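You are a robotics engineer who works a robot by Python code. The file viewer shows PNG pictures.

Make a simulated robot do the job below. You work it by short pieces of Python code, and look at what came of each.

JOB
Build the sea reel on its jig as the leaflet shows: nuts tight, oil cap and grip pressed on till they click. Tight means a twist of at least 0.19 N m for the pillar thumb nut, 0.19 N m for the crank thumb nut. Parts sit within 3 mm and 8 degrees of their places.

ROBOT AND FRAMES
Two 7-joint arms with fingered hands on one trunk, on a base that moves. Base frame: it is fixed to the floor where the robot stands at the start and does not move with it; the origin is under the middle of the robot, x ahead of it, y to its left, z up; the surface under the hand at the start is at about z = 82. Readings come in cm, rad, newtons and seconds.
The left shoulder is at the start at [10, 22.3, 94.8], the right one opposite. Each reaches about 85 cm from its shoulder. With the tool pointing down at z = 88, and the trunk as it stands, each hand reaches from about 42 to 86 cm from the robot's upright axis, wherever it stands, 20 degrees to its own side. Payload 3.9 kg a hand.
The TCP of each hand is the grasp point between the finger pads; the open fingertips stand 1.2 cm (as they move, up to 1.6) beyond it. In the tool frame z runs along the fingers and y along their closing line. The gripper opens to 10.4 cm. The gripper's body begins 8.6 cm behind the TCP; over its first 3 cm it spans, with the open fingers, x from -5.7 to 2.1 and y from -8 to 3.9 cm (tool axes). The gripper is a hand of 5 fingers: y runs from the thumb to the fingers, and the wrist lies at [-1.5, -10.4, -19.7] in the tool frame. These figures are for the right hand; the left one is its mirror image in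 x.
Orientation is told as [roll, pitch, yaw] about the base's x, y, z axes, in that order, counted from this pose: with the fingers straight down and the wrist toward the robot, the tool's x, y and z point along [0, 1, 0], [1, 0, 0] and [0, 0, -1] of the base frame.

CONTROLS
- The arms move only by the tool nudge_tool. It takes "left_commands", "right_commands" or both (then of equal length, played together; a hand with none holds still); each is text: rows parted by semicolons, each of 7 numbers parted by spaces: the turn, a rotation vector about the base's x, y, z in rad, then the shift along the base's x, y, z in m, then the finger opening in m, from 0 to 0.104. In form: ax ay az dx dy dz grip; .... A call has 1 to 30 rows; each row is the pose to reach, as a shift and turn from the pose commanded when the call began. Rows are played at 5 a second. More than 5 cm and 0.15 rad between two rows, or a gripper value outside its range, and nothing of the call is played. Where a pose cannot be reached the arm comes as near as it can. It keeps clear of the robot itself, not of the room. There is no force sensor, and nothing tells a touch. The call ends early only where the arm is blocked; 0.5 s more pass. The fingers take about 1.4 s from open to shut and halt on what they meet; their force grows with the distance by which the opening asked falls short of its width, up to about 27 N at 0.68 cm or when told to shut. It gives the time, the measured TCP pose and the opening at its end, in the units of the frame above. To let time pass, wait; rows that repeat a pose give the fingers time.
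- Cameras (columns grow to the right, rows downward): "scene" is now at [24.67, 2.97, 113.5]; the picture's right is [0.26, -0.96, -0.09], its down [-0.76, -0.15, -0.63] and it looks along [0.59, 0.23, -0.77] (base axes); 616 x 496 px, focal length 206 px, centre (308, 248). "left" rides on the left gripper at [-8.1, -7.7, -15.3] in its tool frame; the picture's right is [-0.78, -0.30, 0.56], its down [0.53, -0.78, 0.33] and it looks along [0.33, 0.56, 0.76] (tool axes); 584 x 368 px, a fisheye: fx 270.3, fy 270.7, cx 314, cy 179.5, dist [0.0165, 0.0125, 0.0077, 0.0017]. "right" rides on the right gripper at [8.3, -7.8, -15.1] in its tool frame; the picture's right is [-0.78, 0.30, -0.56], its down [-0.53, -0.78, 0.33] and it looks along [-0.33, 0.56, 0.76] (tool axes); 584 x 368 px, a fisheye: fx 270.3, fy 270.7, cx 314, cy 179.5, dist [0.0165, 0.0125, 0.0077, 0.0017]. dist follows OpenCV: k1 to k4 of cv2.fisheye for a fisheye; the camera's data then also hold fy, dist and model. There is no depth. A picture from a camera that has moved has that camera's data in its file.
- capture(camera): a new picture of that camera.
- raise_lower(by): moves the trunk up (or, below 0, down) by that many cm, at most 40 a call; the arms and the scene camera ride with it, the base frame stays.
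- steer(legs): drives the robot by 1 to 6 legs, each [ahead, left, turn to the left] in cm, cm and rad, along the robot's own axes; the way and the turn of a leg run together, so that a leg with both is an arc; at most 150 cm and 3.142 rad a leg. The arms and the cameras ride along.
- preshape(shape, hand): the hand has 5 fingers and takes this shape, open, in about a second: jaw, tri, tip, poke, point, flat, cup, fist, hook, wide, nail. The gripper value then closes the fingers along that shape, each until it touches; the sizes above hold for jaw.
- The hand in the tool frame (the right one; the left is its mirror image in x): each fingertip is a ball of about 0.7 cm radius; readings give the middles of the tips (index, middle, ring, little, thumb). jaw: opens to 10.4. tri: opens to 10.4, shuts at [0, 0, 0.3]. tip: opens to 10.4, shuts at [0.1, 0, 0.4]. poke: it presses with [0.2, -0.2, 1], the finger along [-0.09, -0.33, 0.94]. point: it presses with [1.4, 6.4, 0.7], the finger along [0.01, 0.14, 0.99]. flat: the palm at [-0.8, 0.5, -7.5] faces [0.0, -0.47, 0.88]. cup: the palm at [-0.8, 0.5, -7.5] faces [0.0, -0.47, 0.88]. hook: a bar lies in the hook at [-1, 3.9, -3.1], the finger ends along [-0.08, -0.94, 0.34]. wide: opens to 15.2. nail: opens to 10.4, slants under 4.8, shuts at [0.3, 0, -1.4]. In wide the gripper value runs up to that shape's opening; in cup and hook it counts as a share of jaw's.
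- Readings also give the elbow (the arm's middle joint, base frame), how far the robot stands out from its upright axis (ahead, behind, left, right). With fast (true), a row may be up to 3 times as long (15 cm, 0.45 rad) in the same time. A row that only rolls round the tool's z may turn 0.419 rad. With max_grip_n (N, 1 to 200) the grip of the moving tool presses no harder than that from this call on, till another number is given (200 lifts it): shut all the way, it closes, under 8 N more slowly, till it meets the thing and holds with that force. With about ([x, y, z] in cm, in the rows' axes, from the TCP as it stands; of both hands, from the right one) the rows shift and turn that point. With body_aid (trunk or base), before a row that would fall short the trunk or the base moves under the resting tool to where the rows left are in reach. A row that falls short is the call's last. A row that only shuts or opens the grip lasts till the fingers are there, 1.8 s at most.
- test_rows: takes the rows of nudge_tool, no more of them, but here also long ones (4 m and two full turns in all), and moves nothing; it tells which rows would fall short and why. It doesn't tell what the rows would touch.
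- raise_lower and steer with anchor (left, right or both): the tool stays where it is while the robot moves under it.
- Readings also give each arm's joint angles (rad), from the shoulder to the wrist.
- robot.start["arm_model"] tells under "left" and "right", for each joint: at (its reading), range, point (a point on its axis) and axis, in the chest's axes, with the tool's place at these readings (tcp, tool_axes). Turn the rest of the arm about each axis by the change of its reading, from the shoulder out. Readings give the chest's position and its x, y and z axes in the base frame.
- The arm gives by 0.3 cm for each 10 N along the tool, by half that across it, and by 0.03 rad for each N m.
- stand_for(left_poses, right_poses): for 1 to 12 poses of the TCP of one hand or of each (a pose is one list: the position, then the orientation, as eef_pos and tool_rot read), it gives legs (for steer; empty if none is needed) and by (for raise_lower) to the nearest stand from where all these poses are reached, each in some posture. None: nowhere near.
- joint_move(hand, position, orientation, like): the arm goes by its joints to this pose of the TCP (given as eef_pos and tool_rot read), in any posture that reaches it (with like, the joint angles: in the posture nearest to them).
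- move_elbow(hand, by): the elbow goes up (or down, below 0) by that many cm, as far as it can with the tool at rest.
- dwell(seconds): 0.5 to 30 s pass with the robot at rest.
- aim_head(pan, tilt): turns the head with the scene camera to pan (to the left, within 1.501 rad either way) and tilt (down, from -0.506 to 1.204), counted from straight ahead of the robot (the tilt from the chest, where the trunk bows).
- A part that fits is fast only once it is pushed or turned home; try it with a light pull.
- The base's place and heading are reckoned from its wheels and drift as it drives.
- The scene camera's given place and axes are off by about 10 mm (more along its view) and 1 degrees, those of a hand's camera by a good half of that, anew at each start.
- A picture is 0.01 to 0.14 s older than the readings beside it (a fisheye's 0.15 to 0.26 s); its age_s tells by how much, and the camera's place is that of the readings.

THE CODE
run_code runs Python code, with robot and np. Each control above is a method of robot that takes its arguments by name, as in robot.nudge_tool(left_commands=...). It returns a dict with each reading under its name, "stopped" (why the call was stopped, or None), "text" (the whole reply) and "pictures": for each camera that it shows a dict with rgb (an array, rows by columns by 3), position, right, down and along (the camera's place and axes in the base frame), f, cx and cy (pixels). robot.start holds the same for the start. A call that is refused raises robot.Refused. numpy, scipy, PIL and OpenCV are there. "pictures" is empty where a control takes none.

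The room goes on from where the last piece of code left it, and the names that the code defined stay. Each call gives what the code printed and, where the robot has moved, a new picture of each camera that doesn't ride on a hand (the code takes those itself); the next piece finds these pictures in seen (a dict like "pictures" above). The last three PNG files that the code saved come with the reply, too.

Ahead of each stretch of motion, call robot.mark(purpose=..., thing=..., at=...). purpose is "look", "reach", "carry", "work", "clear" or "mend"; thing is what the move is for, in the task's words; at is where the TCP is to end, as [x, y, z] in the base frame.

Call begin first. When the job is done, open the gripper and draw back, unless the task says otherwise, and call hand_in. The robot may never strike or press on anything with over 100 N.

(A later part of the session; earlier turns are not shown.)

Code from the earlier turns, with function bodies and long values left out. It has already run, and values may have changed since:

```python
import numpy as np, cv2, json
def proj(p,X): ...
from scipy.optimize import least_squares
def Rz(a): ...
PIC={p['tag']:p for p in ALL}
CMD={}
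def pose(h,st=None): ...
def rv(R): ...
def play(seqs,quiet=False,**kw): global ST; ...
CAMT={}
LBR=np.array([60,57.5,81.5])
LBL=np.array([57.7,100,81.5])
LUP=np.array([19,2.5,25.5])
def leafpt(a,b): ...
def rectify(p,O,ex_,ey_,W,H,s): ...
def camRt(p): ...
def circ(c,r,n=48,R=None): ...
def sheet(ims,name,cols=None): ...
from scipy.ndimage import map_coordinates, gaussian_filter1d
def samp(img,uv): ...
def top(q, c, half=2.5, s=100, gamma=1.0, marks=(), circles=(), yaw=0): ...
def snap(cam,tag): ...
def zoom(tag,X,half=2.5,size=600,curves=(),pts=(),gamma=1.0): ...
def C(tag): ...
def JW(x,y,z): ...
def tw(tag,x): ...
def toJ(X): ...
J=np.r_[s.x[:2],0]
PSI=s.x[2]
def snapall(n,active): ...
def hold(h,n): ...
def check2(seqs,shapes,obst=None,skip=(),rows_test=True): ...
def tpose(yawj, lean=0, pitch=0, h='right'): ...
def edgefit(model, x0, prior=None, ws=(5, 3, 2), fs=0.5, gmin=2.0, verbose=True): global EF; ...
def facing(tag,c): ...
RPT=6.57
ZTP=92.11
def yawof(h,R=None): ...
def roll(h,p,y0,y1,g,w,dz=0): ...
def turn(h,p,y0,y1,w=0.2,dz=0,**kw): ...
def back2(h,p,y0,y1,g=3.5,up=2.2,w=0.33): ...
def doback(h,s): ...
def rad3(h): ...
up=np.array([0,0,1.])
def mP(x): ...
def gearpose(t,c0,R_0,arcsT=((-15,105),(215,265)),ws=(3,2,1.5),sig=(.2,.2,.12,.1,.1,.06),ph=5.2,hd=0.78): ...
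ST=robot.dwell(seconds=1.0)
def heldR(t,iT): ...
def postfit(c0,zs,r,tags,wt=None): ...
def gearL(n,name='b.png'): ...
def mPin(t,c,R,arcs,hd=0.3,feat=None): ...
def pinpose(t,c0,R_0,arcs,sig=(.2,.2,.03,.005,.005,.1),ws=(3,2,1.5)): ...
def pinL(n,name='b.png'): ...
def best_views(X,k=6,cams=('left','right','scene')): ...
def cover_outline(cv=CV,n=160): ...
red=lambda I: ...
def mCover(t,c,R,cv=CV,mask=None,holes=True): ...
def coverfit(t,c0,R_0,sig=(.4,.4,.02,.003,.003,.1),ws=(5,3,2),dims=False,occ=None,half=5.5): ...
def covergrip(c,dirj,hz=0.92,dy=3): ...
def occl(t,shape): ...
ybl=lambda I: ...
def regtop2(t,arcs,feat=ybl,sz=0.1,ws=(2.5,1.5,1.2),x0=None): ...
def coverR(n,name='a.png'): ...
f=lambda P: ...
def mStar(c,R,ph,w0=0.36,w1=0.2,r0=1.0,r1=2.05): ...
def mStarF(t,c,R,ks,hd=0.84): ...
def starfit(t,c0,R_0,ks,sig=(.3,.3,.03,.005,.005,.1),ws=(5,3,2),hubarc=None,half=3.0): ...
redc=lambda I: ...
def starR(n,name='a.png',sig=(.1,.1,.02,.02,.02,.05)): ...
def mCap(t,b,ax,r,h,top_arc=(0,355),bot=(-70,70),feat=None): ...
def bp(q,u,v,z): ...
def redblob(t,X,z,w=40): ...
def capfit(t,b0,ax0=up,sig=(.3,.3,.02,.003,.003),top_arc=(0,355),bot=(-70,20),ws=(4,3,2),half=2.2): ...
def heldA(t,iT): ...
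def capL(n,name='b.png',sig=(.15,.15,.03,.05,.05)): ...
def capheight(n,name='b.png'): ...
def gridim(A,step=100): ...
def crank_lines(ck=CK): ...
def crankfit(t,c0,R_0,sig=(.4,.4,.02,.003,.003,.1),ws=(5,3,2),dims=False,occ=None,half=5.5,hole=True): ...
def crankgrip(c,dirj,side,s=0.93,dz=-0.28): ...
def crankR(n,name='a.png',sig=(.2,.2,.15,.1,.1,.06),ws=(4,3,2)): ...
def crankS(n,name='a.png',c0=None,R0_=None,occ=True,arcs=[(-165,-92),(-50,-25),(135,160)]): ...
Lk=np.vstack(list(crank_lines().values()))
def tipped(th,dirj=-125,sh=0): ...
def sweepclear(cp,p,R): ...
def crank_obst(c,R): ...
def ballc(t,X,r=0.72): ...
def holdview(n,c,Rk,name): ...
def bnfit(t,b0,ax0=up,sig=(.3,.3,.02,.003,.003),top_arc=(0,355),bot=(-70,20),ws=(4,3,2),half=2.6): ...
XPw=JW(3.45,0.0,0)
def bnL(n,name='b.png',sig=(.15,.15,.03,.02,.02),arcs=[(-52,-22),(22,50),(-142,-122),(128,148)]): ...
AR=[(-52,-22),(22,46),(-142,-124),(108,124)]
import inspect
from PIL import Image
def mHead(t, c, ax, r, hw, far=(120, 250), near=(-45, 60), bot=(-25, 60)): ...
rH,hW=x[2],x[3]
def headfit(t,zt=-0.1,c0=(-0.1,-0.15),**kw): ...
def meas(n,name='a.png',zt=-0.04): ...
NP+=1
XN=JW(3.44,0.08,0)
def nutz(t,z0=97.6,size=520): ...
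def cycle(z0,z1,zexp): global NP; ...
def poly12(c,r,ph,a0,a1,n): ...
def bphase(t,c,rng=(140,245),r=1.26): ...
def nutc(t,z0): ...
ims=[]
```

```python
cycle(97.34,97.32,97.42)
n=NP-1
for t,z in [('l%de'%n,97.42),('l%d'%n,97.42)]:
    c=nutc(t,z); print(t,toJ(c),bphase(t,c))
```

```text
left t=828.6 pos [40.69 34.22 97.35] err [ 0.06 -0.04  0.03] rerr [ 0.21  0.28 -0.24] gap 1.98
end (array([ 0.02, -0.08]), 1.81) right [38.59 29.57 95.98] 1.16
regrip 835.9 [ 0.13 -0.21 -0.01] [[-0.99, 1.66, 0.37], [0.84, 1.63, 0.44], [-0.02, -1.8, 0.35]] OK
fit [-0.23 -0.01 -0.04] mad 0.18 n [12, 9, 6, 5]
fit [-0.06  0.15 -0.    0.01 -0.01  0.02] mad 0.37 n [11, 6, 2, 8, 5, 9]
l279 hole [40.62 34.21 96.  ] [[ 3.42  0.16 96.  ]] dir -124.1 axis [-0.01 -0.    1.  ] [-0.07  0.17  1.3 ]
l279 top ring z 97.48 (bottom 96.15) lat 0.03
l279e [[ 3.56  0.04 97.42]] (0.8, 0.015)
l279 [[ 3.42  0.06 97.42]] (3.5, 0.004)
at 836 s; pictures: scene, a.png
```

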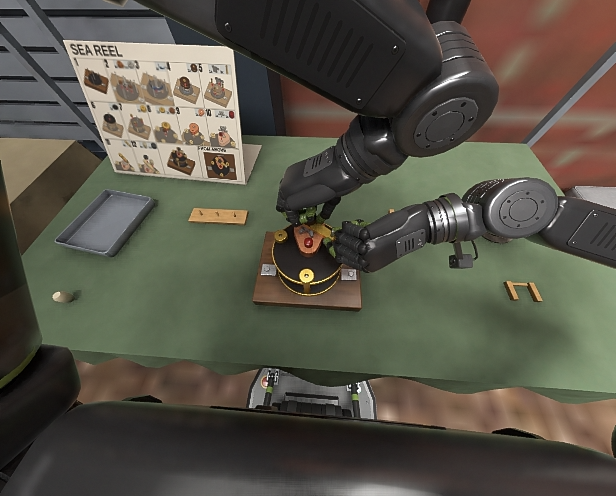

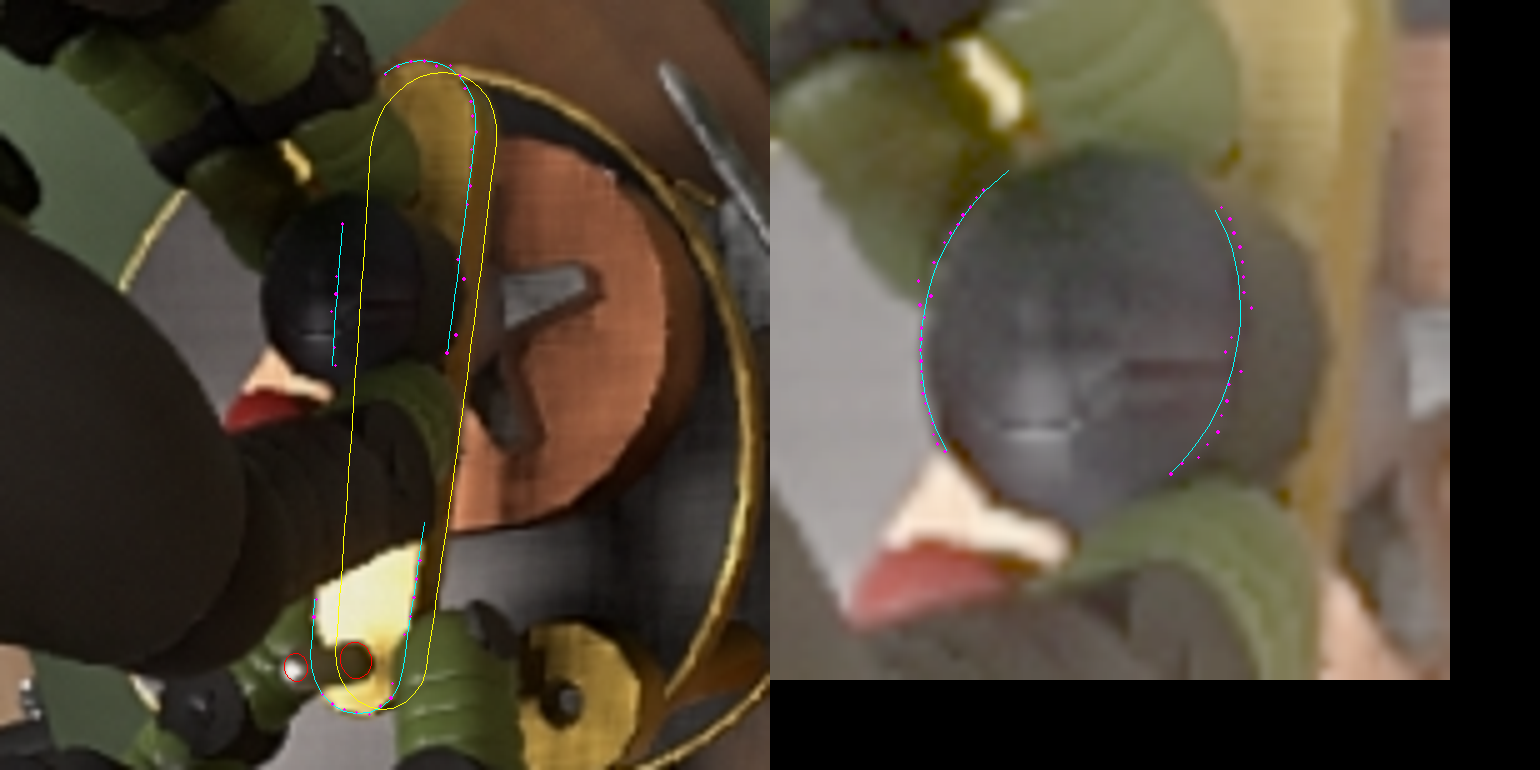

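```python
pK=JW(3.44,0.21,97.32)
robot.mark(purpose='work',thing='crank thumb nut',at=[float(v) for v in pK])
s=roll('left',pK,85,-35,0,0.2)
play({'left':s,'right':hold('right',len(s))},max_grip_n=9)
def look(z=97.4):
    global NP
    snapall(NP,'left'); n=NP; NP+=1; t='l%d'%n
    c=nutc(t,z); ph=bphase(t,c); y=yawof('left',PIC[t]['tool'][1])
    print(t,toJ(c),'phase',ph,'yaw',round(y,1),'in hand',round((ph[0]-y)%30,1),rad3('left'),np.array(ST['left_fingertips'])[[0,1,4]].tolist(),'R',ST['right_finger_gap'],np.array(ST['right_fingertips'])[[0,4]].tolist())
    return t
t=look()
def inhand(ts,name='a.png'):
    sheet([zoom(t,tw(t,np.array([0,0,0.5])),2.0,560,gamma=0.45) for t in ts]+[zoom(ts[-1],XPw+[0,0,95.5],6,600,curves=[(XPw+[0,0,96.0]+Lk@Rz(PSI+np.radians(-125)).T,'cyan')],gamma=0.7)],name)
inhand(['l279',t])
```

```text
left t=838.7 pos [40.63 34.17 97.34] err [ 0.   -0.09  0.02] rerr [-0.1   0.05 -0.33] gap 2.13
right t=838.7 pos [38.68 29.57 95.94] err [ 0.01  0.06 -0.13] rerr [-0.05 -0.04  0.04] gap 1.14
l280 [[ 3.5  0.  97.4]] phase (4.1, 0.019) yaw -35.3 in hand 9.4 (array([ 0.  , -0.02]), 1.78) [[-0.8, 1.56, 0.38], [0.84, 1.54, 0.34], [-0.02, -1.8, 0.35]] R 1.14 [[0.09, 1.21, 0.31], [-0.04, -1.09, 0.28]]
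at 839 s; pictures: scene, a.png
```

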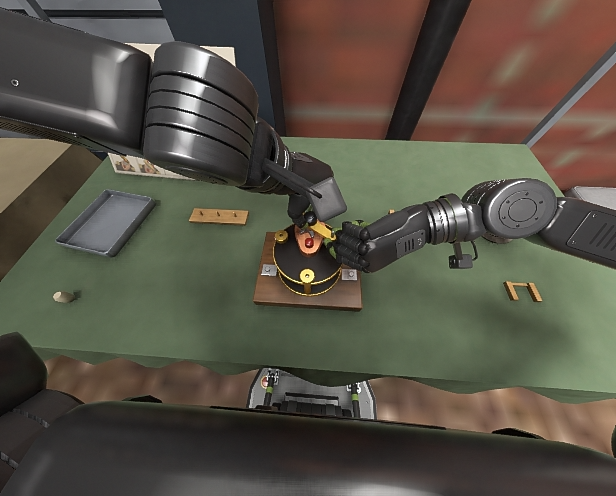

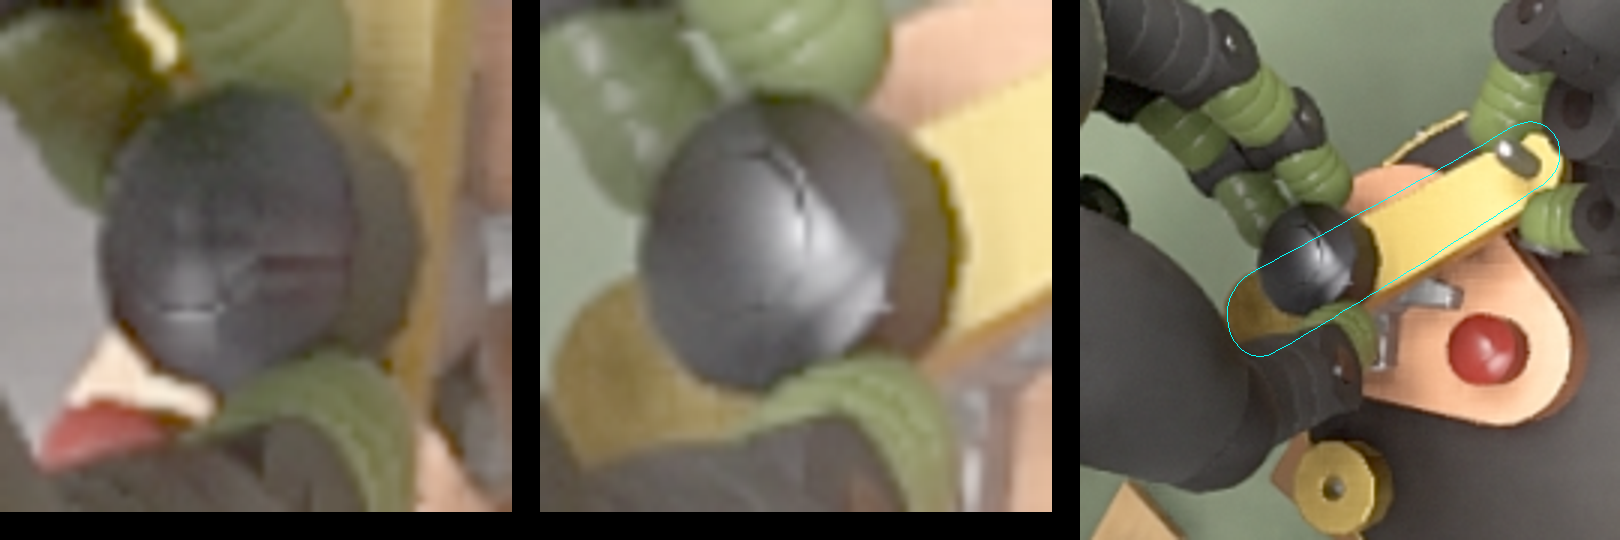

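```python
turn('left',pK,-35,-125,0.2)
t=look(97.37); inhand(['l280',t])
```

```text
left t=840.9 pos [40.65 34.16 97.35] err [ 0.02 -0.1   0.03] rerr [-0.28  0.07 -0.23] gap 2.11
l281 [[ 3.57  0.06 97.37]] phase (4.8, 0.007) yaw -125.2 in hand 10.0 (array([ 0.01, -0.03]), 1.77) [[-0.81, 1.55, 0.34], [0.84, 1.54, 0.34], [-0.02, -1.8, 0.35]] R 1.14 [[0.09, 1.21, 0.31], [-0.04, -1.09, 0.28]]
at 841 s; pictures: scene, a.png
```

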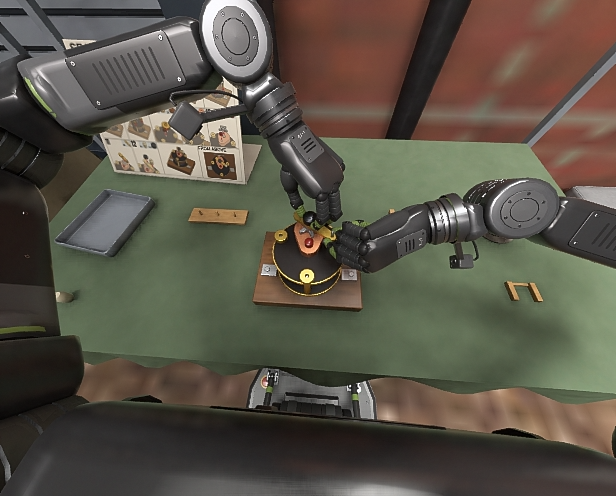

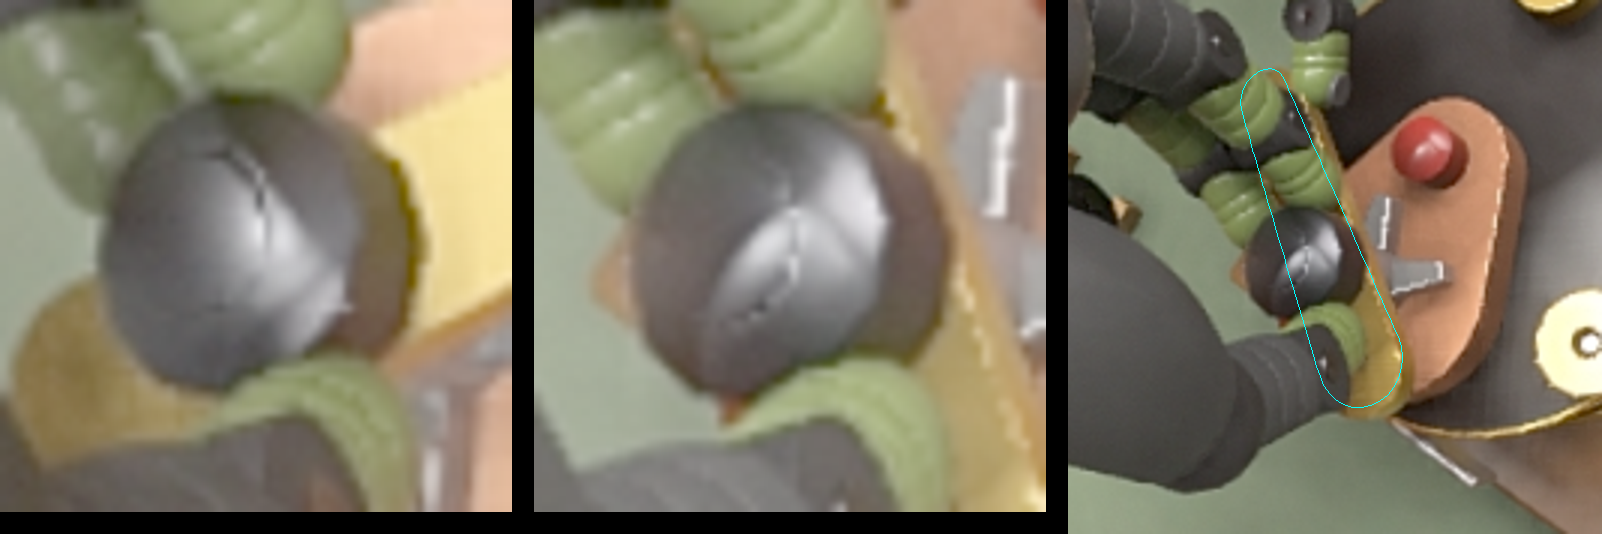

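```python
turn('left',pK,-125,-200,0.2)
t=look(97.35); inhand(['l281',t])
```

```text
left t=842.9 pos [40.46 33.9  98.17] err [-0.17 -0.36  0.85] rerr [-0.13  0.55 -0.52] gap 1.89
l282 [[ 3.59 -0.34 97.35]] phase (27.7, 0.092) yaw 159.5 in hand 18.2 (array([-0.  ,  0.22]), 1.16) [[-0.73, 1.13, 0.19], [0.93, 0.92, 0.2], [0.16, -0.93, -0.01]] R 0.94 [[0.18, 0.98, 0.32], [0.11, -0.34, 0.06]]
at 843 s; pictures: scene, a.png
```

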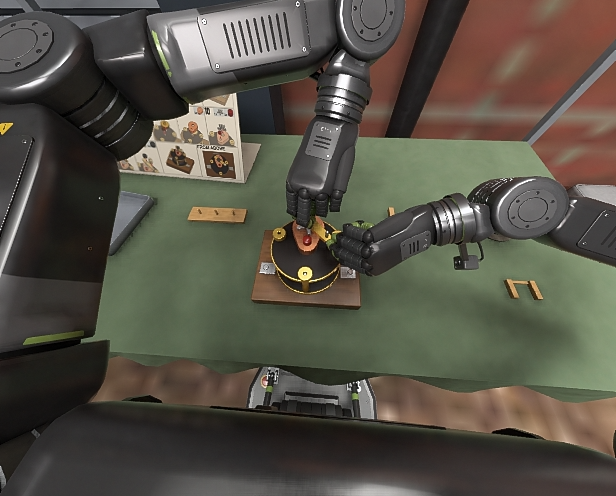

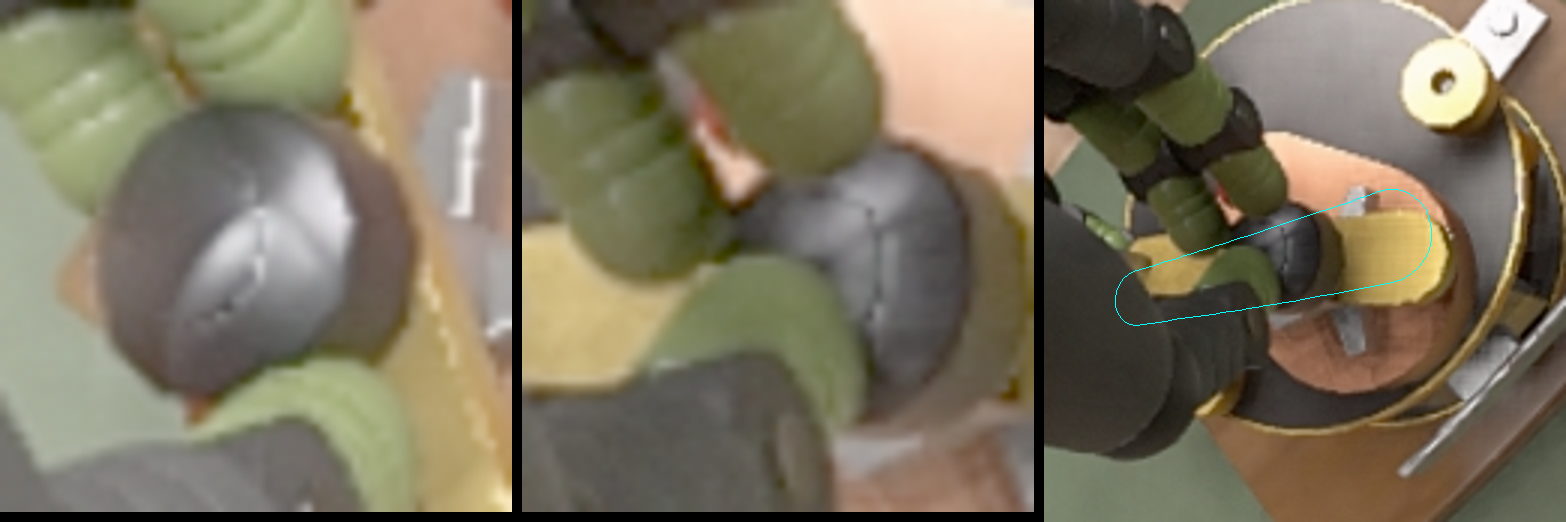

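```python
print(ST['text'])
snapall(NP,'left'); n=NP; NP+=1
cv=[(circ(J+[0,0,ZTP],RPT,90),'red'),(XPw+[0,0,96.0]+Lk@Rz(PSI+np.radians(-125)).T,'cyan')]
sheet([zoom('l%d'%n,XPw+[0,0,95],9,900,curves=cv,gamma=0.7),zoom('s%d'%n,XPw+[0,0,95],9,900,curves=cv,gamma=0.7)],'a.png')
sheet([zoom('r281',pose('right')[0],6,800,gamma=0.6),zoom('r%d'%n,pose('right')[0],6,800,gamma=0.6)],'b.png')
print(pose('right')[0]-CMD['right'][0],np.degrees(rv(pose('right')[1]@CMD['right'][1].T)))
```

```text
time_s: 842.9
left_eef_pos: [40.46, 33.9, 98.17]
left_tool_rot: [0.004, -0.009, 2.947]
left_finger_gap: 1.89
left_shape: tri
left_fingertips: [[-0.73, 1.13, 0.19], [0.93, 0.92, 0.2], [2.47, -0.47, -6.51], [3.75, -0.47, -7.05], [0.16, -0.93, -0.01]]
left_joint angles: [1.997, 0.188, -1.569, 1.489, 2.412, -1.986, -2.046]
left_elbow: [36.53, 57.5, 115.15]
right_eef_pos: [37.78, 29.04, 96.16]
right_tool_rot: [-1.134, 0.001, 2.742]
right_finger_gap: 0.94
right_shape: tip
right_fingertips: [[0.18, 0.98, 0.32], [-0.8, -0.23, -5.6], [-2.54, -0.49, -6.33], [-3.78, -0.61, -6.89], [0.11, -0.34, 0.06]]
right_joint angles: [1.552, 1.07, -1.386, 2.363, 2.285, -0.597, -2.1]
right_elbow: [35.21, -20.3, 103.58]
left joints allow a turn about the tool's z of: [1.047, -5.585]
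trunk travel left (down, up): [-18.7, 20.4]
robot x, y, heading: [5.06, 25.81, 0.162]
stands out: [51.5, 42.2, 31.9, 57.1]
chest position: [5.93, 25.26, 106.8]
chest axes: [[0.9756, 0.1604, -0.1503], [-0.1616, 0.9869, 0.0044], [0.149, 0.02, 0.9886]]
head pan, tilt: [0.051, 0.901]
[-0.89 -0.47  0.09] [-0.05 -0.04  0.73]
at 844 s; pictures: a.png, b.png
```

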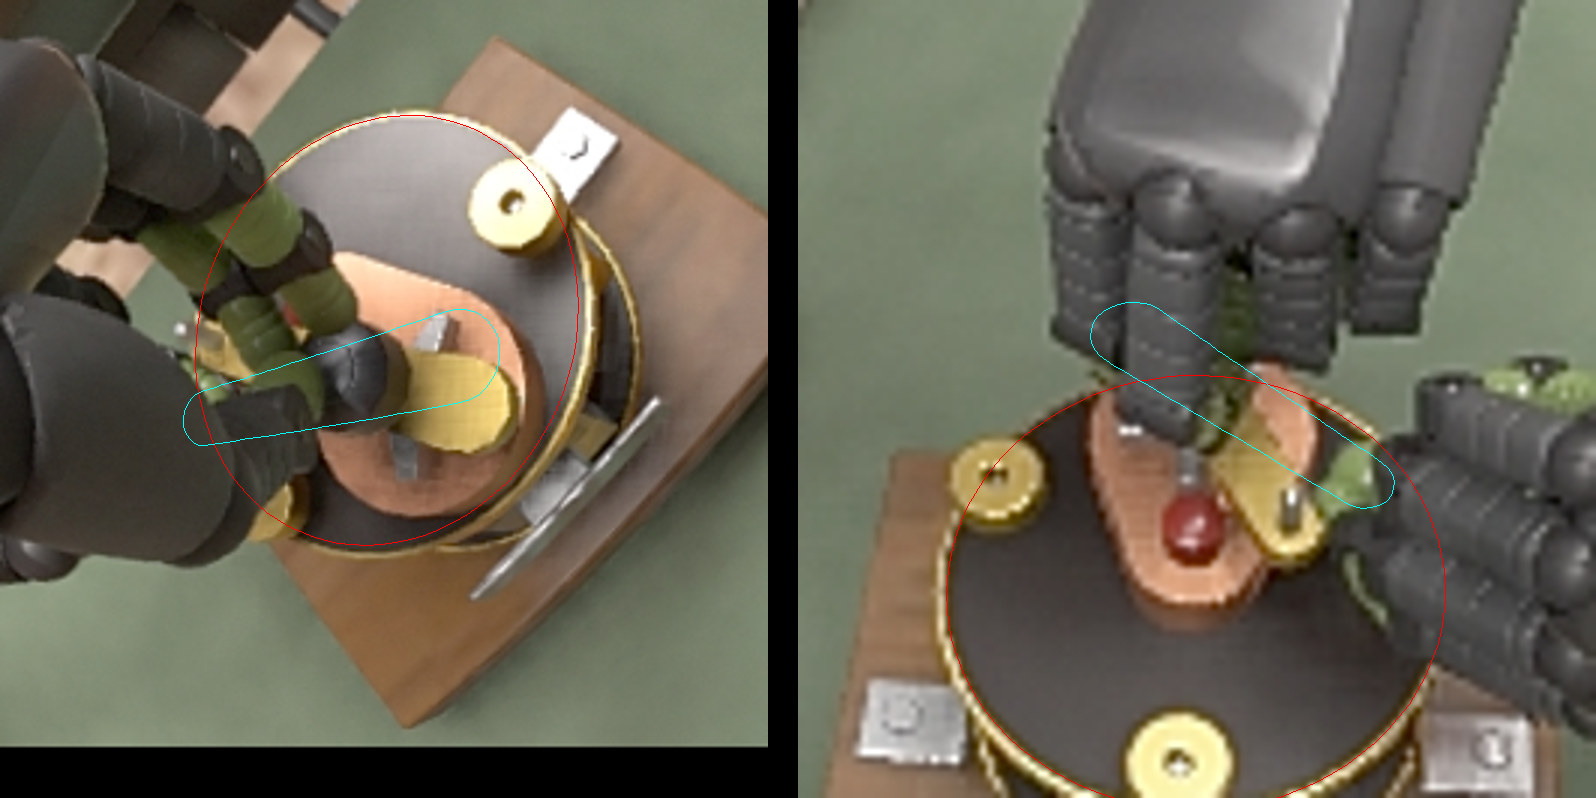

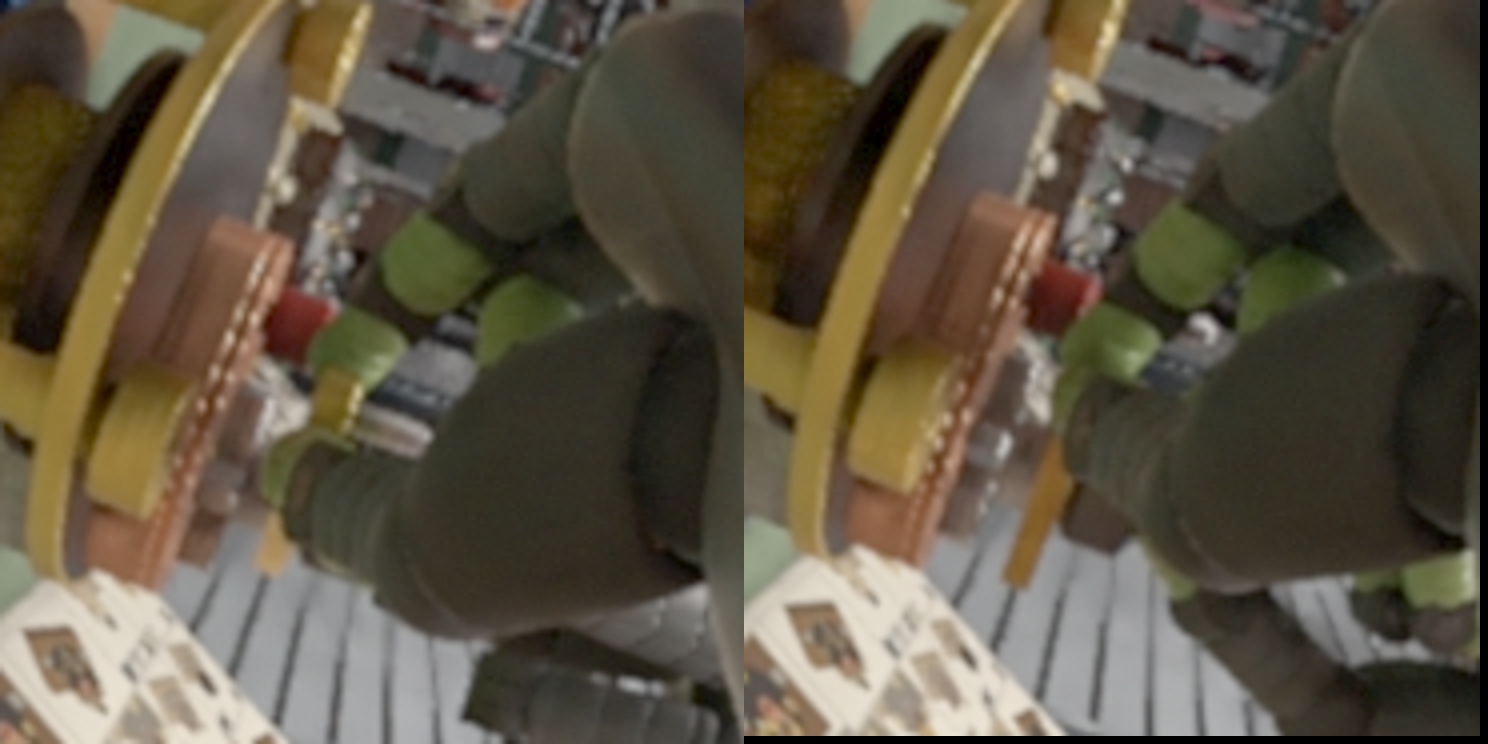

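```python
rr=robot.capture(camera='left'); print(rr['text']); print(rr.keys())
for t in ['l282','l283','r282','r283','r281']:
    Rc,tc=camRt(PIC[t]); h=PIC[t]['cam']; R2=Rc@CAMT[h][1].T; p2=tc-R2@CAMT[h][0]
    print(t,p2-CMD[h][0],np.degrees(rv(R2@CMD[h][1].T)))
```

```text
taken
dict_keys(['stopped', 'text', 'taken', 'pictures'])
l282 [-0.11 -0.41  0.82] [-0.15  0.82 -0.45]
l283 [-0.08 -0.38  0.68] [-0.33  0.59 -0.65]
r282 [-0.98 -0.44 -0.02] [-0.01  0.15  0.86]
r283 [-0.22  0.27 -0.16] [-0.01 -0.1   0.19]
r281 [-0.2   0.12 -0.33] [ 0.06 -0.01  0.09]
at 844 s; pictures: none, as the robot has not moved
```

```python
pU=pK+[0,0,2.0]
s=[(pK+[0,0,0.9],tpose(-200,h='left'),0),(pK+[0,0,1.6],tpose(-200,h='left'),1.8),(pU,tpose(-194,h='left'),3.4)]+roll('left',pU,-194,-20,3.4,0.3)
check2({'left':s},{'left':('tri',3.4,False),'right':('tip',0.5,True)},skip=('post','crank'))
robot.mark(purpose='mend',thing='crank thumb nut',at=[float(v) for v in pU])
play({'left':s+[s[-1]]})
snapall(NP,'left'); n=NP; NP+=1
print(ST['text'])
cv=[(circ(J+[0,0,ZTP],RPT,90),'red'),(XPw+[0,0,96.0]+Lk@Rz(PSI+np.radians(-125)).T,'cyan')]
sheet([zoom('l%d'%n,XPw+[0,0,95],9,1000,curves=cv,gamma=0.7),zoom('s%d'%n,XPw+[0,0,95],9,900,curves=cv,gamma=0.7)],'a.png')
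```

```text
14 rows {'left': (1.34, 'cap', 'mtip', 0), 'right': (99,), 'both': (1.3, 0)}
every row is in reach
left t=847.4 pos [40.67 34.22 99.51] err [ 0.04 -0.04  0.19] rerr [0.19 0.08 0.08] gap 3.49
time_s: 847.4
left_eef_pos: [40.67, 34.22, 99.51]
left_tool_rot: [0.003, 0.002, -0.184]
left_finger_gap: 3.49
left_shape: tri
left_fingertips: [[-0.89, 2.37, 0.39], [0.81, 2.34, 0.43], [2.52, -0.73, -5.49], [3.61, -0.77, -6.15], [0.04, -2.51, 0.26]]
left_joint angles: [2.957, 0.297, -2.279, 2.297, 1.728, -0.637, 1.452]
left_elbow: [16.41, 58.38, 136.24]
right_eef_pos: [38.56, 29.63, 95.86]
right_tool_rot: [-1.136, 0.002, 2.728]
right_finger_gap: 0.0
right_shape: tip
right_fingertips: [[0.21, 0.55, 0.47], [-0.8, -0.3, -5.79], [-2.5, -0.41, -6.61], [-3.7, -0.47, -7.15], [-0.05, -0.33, 0.26]]
right_joint angles: [1.536, 1.059, -1.395, 2.344, 2.274, -0.585, -2.115]
right_elbow: [35.15, -20.13, 103.47]
left joints allow a turn about the tool's z of: [4.014, -2.443]
trunk travel left (down, up): [-18.7, 20.4]
robot x, y, heading: [5.08, 25.83, 0.162]
stands out: [43.3, 42.0, 37.9, 56.6]
chest position: [6.11, 25.83, 107.02]
chest axes: [[0.9758, 0.1601, -0.1488], [-0.1618, 0.9868, 0.0009], [0.147, 0.0232, 0.9889]]
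head pan, tilt: [0.051, 0.901]
at 847 s; pictures: scene, a.png
```

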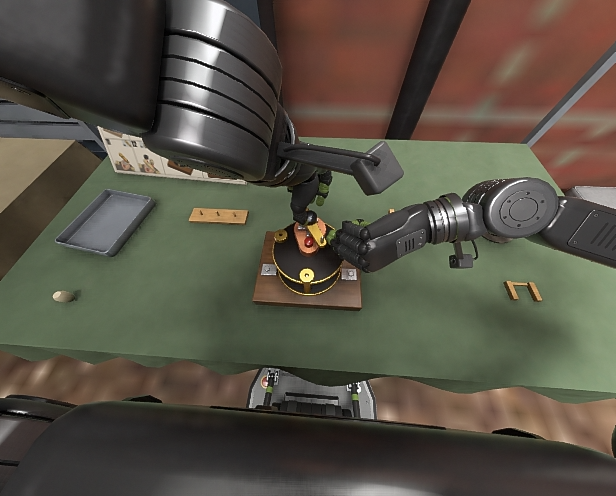

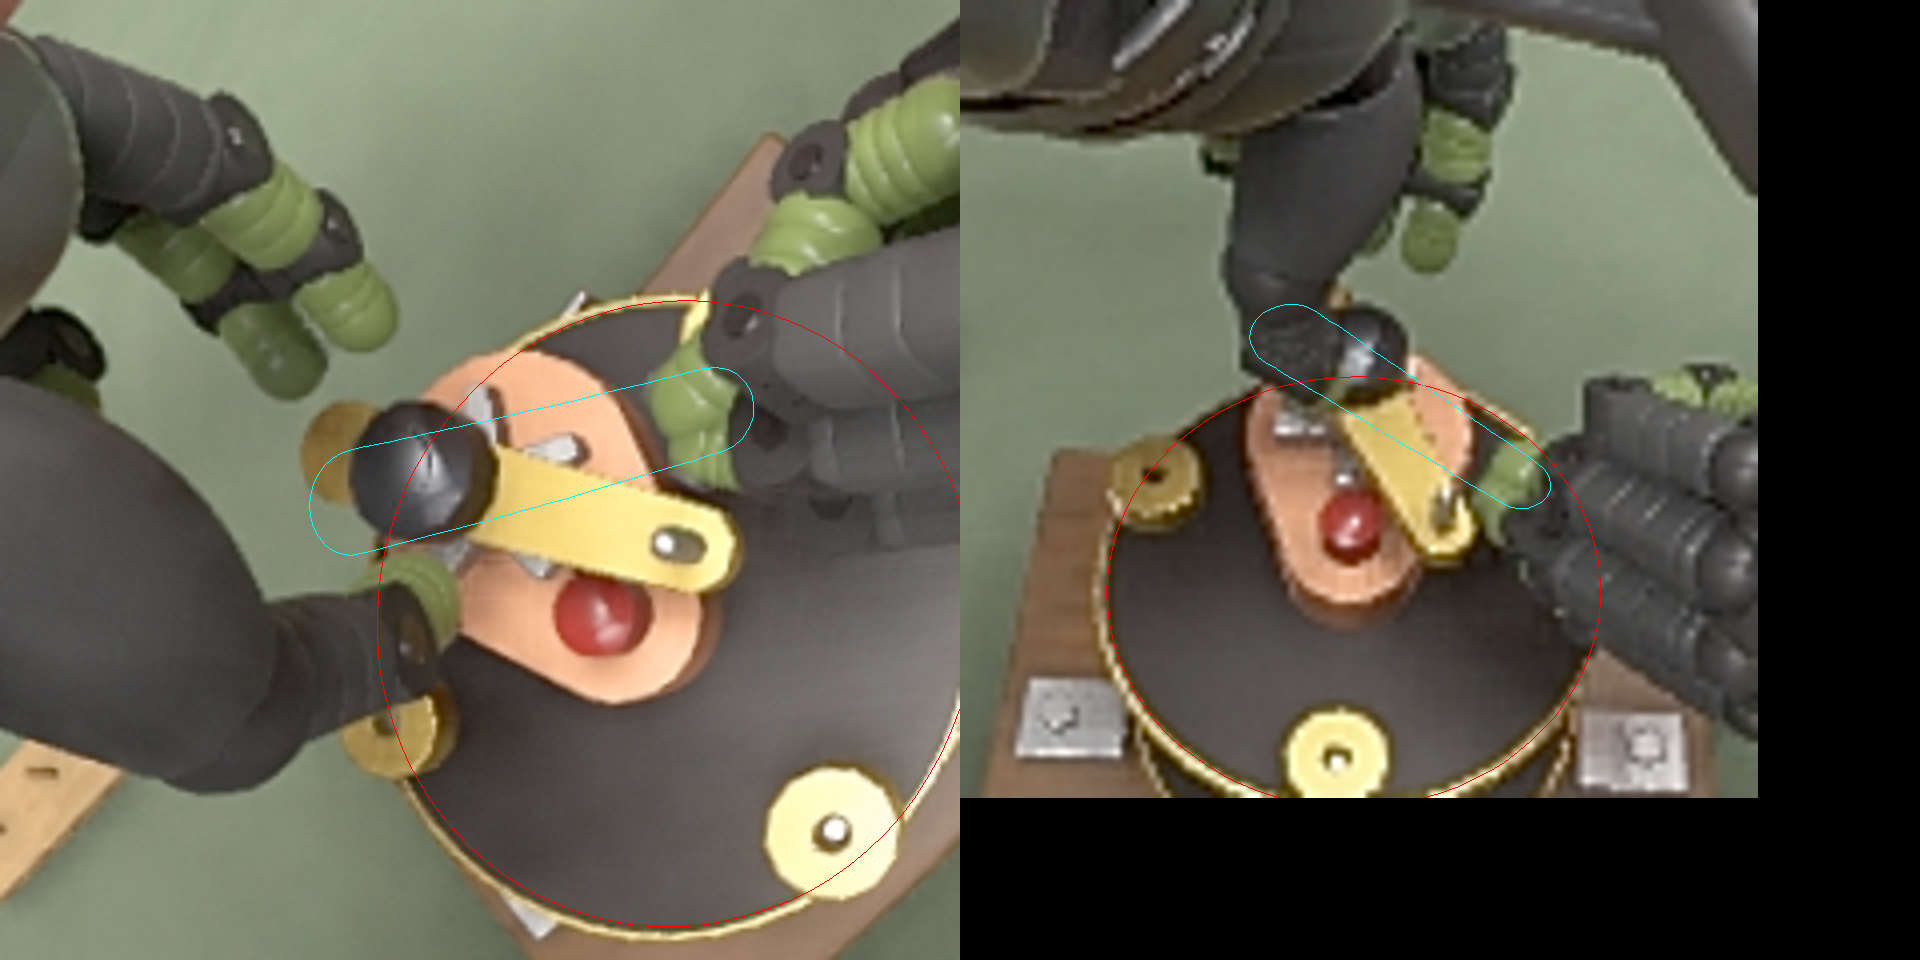

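```python
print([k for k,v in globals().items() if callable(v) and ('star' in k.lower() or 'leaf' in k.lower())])
t='l%d'%(NP-1); print(t)
im0=regtop2(t,[(100,125),(-215,-195+20),(-160,-135)] if False else [(105,165),(195,215)],feat=redc,ws=(6,3,1.5))
ck,Rk,iT_,im1=crankfit(t,XPw+[0,0,96.0],Rz(PSI+np.radians(-153)),sig=(.2,.2,.05,.03,.03,.1),ws=(4,3,2,1.5),occ=occl(t,'tri'),half=5.0,hole=False)
x,im2=nutz(t,97.4,640); c=nutc(t,97.35); print(toJ(c),bphase(t,c))
sheet([im0,im1,im2],'a.png')
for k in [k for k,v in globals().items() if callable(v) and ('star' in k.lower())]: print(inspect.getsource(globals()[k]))
```

```text
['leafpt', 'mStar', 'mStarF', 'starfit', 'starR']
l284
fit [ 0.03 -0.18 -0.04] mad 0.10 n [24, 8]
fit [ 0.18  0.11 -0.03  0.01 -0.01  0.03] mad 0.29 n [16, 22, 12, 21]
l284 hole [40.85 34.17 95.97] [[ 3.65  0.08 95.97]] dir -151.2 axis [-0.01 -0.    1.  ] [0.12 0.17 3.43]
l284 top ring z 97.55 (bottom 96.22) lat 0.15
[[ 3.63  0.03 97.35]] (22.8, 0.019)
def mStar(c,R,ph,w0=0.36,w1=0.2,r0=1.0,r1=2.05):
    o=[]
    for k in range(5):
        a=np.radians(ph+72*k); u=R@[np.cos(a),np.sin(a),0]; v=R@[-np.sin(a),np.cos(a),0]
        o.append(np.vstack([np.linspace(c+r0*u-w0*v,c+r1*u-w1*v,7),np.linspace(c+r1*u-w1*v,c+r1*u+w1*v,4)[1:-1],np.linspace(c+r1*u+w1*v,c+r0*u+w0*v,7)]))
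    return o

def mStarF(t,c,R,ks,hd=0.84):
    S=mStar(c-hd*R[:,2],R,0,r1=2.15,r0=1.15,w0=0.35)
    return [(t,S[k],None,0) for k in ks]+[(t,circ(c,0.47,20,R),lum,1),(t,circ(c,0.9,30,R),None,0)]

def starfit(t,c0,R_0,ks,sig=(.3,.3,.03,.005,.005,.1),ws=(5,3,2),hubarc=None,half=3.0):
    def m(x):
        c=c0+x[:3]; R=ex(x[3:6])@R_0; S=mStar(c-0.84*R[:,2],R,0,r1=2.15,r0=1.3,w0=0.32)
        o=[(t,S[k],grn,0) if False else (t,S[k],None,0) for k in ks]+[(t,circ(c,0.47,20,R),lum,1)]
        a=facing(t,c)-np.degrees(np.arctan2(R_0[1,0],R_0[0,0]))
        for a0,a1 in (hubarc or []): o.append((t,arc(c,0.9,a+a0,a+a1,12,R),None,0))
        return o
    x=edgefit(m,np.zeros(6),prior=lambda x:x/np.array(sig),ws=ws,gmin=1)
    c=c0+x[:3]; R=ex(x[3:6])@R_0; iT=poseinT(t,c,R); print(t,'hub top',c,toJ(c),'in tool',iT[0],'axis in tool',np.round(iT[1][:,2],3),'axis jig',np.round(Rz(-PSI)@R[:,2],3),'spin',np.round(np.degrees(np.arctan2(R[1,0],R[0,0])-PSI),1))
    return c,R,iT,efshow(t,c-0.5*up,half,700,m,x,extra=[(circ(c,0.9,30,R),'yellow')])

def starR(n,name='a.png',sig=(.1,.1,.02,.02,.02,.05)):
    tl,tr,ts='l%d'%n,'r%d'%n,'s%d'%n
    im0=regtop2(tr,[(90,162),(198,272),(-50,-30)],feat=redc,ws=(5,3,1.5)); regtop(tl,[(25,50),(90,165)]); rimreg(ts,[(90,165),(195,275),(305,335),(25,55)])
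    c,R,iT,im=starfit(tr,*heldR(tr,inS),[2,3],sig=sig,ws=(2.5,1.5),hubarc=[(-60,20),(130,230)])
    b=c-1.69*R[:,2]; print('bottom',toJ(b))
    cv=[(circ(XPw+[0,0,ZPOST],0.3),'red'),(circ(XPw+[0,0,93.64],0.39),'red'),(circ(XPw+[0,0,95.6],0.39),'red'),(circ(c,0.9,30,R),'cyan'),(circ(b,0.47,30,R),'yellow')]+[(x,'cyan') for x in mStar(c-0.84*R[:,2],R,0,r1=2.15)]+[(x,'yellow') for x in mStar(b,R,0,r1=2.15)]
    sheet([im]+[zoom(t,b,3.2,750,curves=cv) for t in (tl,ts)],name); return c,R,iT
at 847 s; pictures: none, as the robot has not moved
```

```python
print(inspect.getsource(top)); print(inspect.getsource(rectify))
t='l284'
ims=[]
for sp in (-30,-36,-42):
    R=Rz(PSI+np.radians(sp)); c=JW(3.62,0.08,95.37)
    ims.append(zoom(t,XPw+[0,0,95],3.6,640,curves=[(x,'cyan') for x in mStar(c-0.84*up,R,0,r1=2.15)],gamma=0.8))
sheet(ims,'a.png')
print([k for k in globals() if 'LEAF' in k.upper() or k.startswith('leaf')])
import os; print(sorted(os.listdir('/workdir/runs/start0'))[:80])
```

```text
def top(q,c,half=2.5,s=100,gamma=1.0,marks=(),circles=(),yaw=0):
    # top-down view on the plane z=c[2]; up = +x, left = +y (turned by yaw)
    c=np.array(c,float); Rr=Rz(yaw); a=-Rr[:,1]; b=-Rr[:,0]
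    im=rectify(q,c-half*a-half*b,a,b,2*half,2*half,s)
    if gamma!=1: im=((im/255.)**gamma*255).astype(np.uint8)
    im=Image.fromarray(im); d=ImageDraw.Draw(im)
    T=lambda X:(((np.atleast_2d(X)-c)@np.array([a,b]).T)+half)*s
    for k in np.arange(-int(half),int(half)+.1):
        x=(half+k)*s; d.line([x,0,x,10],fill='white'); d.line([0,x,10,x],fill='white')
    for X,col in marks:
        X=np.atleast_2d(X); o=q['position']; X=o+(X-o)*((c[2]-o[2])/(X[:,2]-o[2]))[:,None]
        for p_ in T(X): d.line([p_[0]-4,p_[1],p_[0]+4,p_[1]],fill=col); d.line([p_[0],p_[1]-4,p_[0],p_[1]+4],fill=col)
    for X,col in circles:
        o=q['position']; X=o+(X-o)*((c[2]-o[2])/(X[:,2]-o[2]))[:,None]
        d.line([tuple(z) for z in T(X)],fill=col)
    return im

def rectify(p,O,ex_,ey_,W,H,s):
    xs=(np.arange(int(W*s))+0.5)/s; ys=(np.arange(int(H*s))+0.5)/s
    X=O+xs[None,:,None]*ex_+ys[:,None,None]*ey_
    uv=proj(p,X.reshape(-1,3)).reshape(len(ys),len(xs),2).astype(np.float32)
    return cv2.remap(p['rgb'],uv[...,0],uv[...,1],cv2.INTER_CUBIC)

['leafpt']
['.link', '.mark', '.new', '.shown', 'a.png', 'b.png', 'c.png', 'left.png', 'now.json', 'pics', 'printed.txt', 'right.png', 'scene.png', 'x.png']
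at 847 s; pictures: a.png
```

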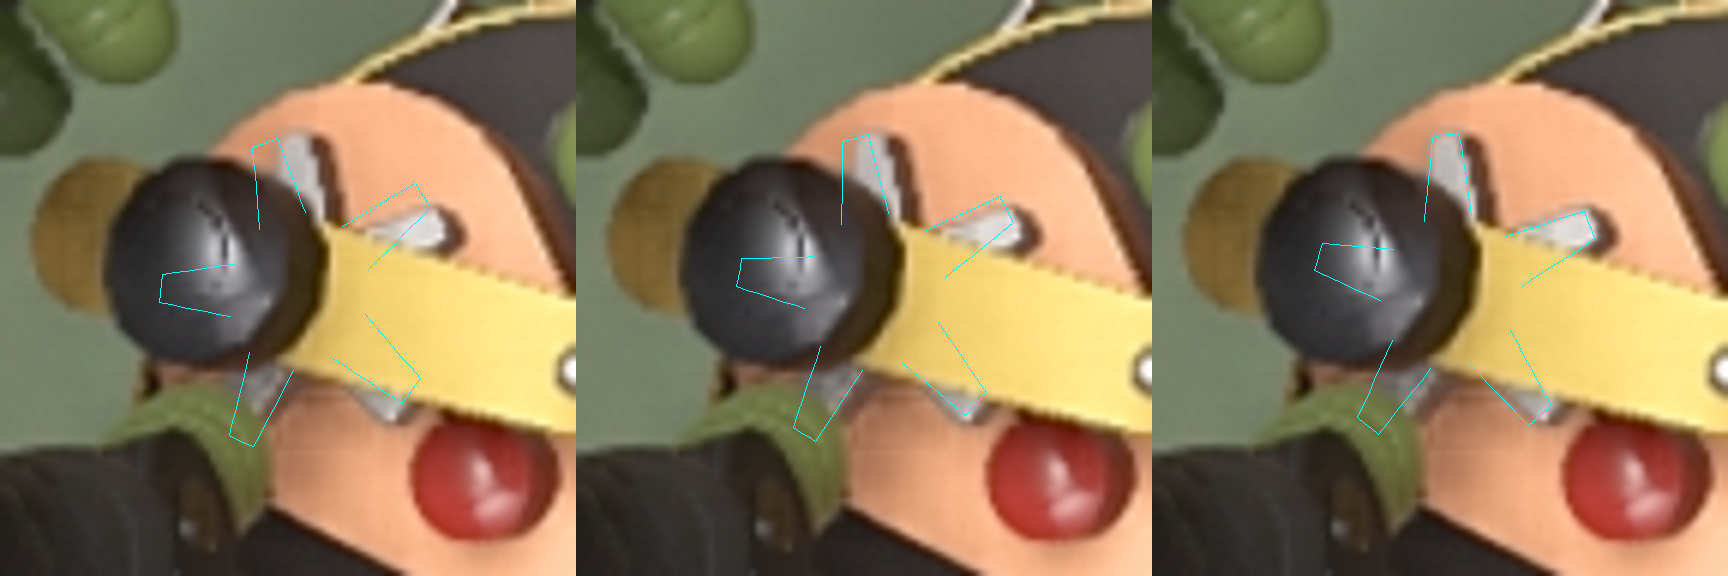

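View /workdir/runs/start0/a.png

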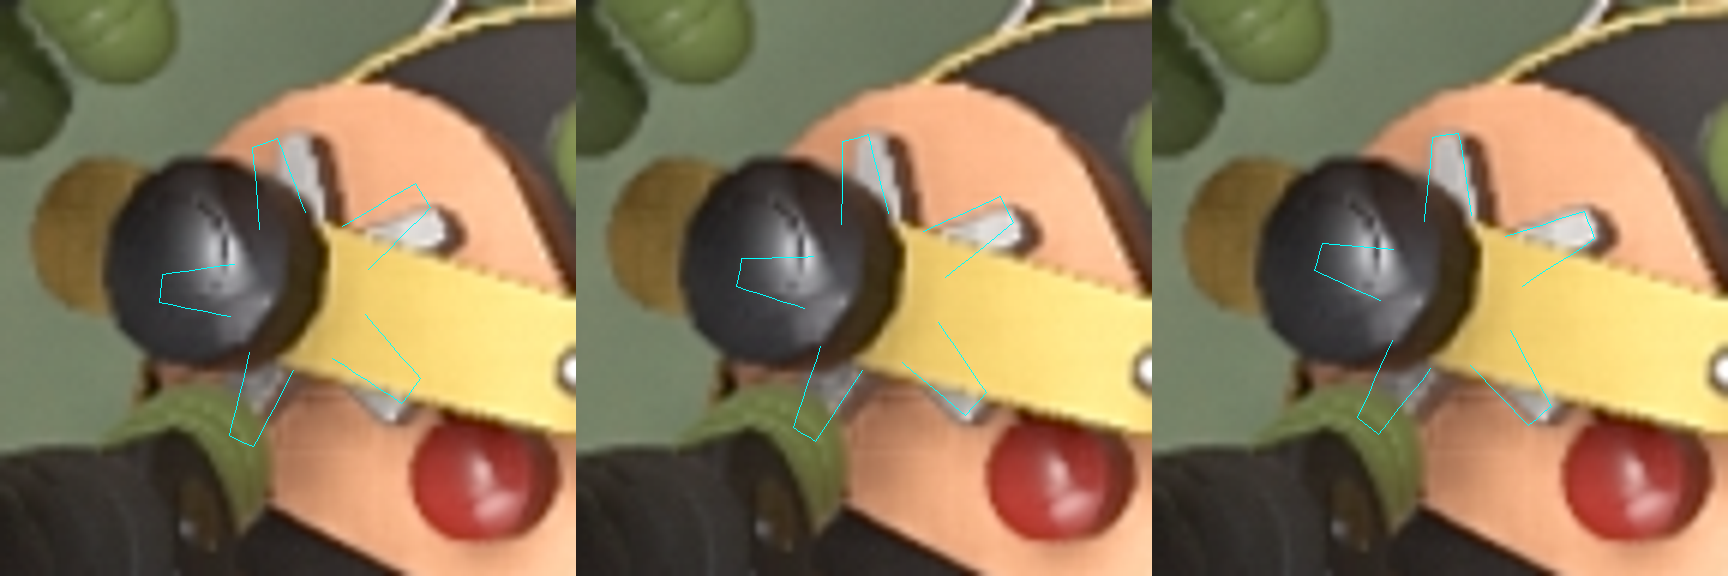

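```python
Xl=np.array([60.0,66.0,88.0])
print(best_views(Xl,12))
```

```text
[(20.2, 'l5', 34), (20.2, 'l5b', 34), (20.2, 'l6', 34), (21.0, 'l12', 21), (21.0, 'l13', 21), (21.4, 'l8', 26), (21.4, 'l9', 26), (22.0, 'l11', 29), (22.1, 'l14', 28), (22.9, 'l3', 66), (22.9, 'l7', 33), (23.1, 'l10', 33)]
at 847 s; pictures: none, as the robot has not moved
```

```python
print(LBL,LBR,LUP)
exl=(LBR-LBL); Wd=np.linalg.norm(exl); exl=exl/Wd; upl=LUP/np.linalg.norm(LUP)
Xf=leafpt(0.87,0)+upl*5
bv=best_views(Xf,10); print(bv)
ims=[]
for t in [bv[0][1],'l5']:
    ims.append(Image.fromarray(rectify(C(t),LBL+upl*23,exl,-upl,Wd,23,48)))
sheet(ims,'a.png',1)
```

```text
[ 57.7 100.   81.5] [60.  57.5 81.5] [19.   2.5 25.5]
[(24.2, 'l5', 35), (24.2, 'l5b', 35), (24.2, 'l6', 35), (25.3, 'l13', 23), (25.4, 'l12', 23), (25.9, 'l8', 28), (25.9, 'l9', 28), (26.2, 'l3', 64), (26.5, 'l11', 30), (26.6, 'l14', 29)]
at 847 s; pictures: none, as the robot has not moved
```

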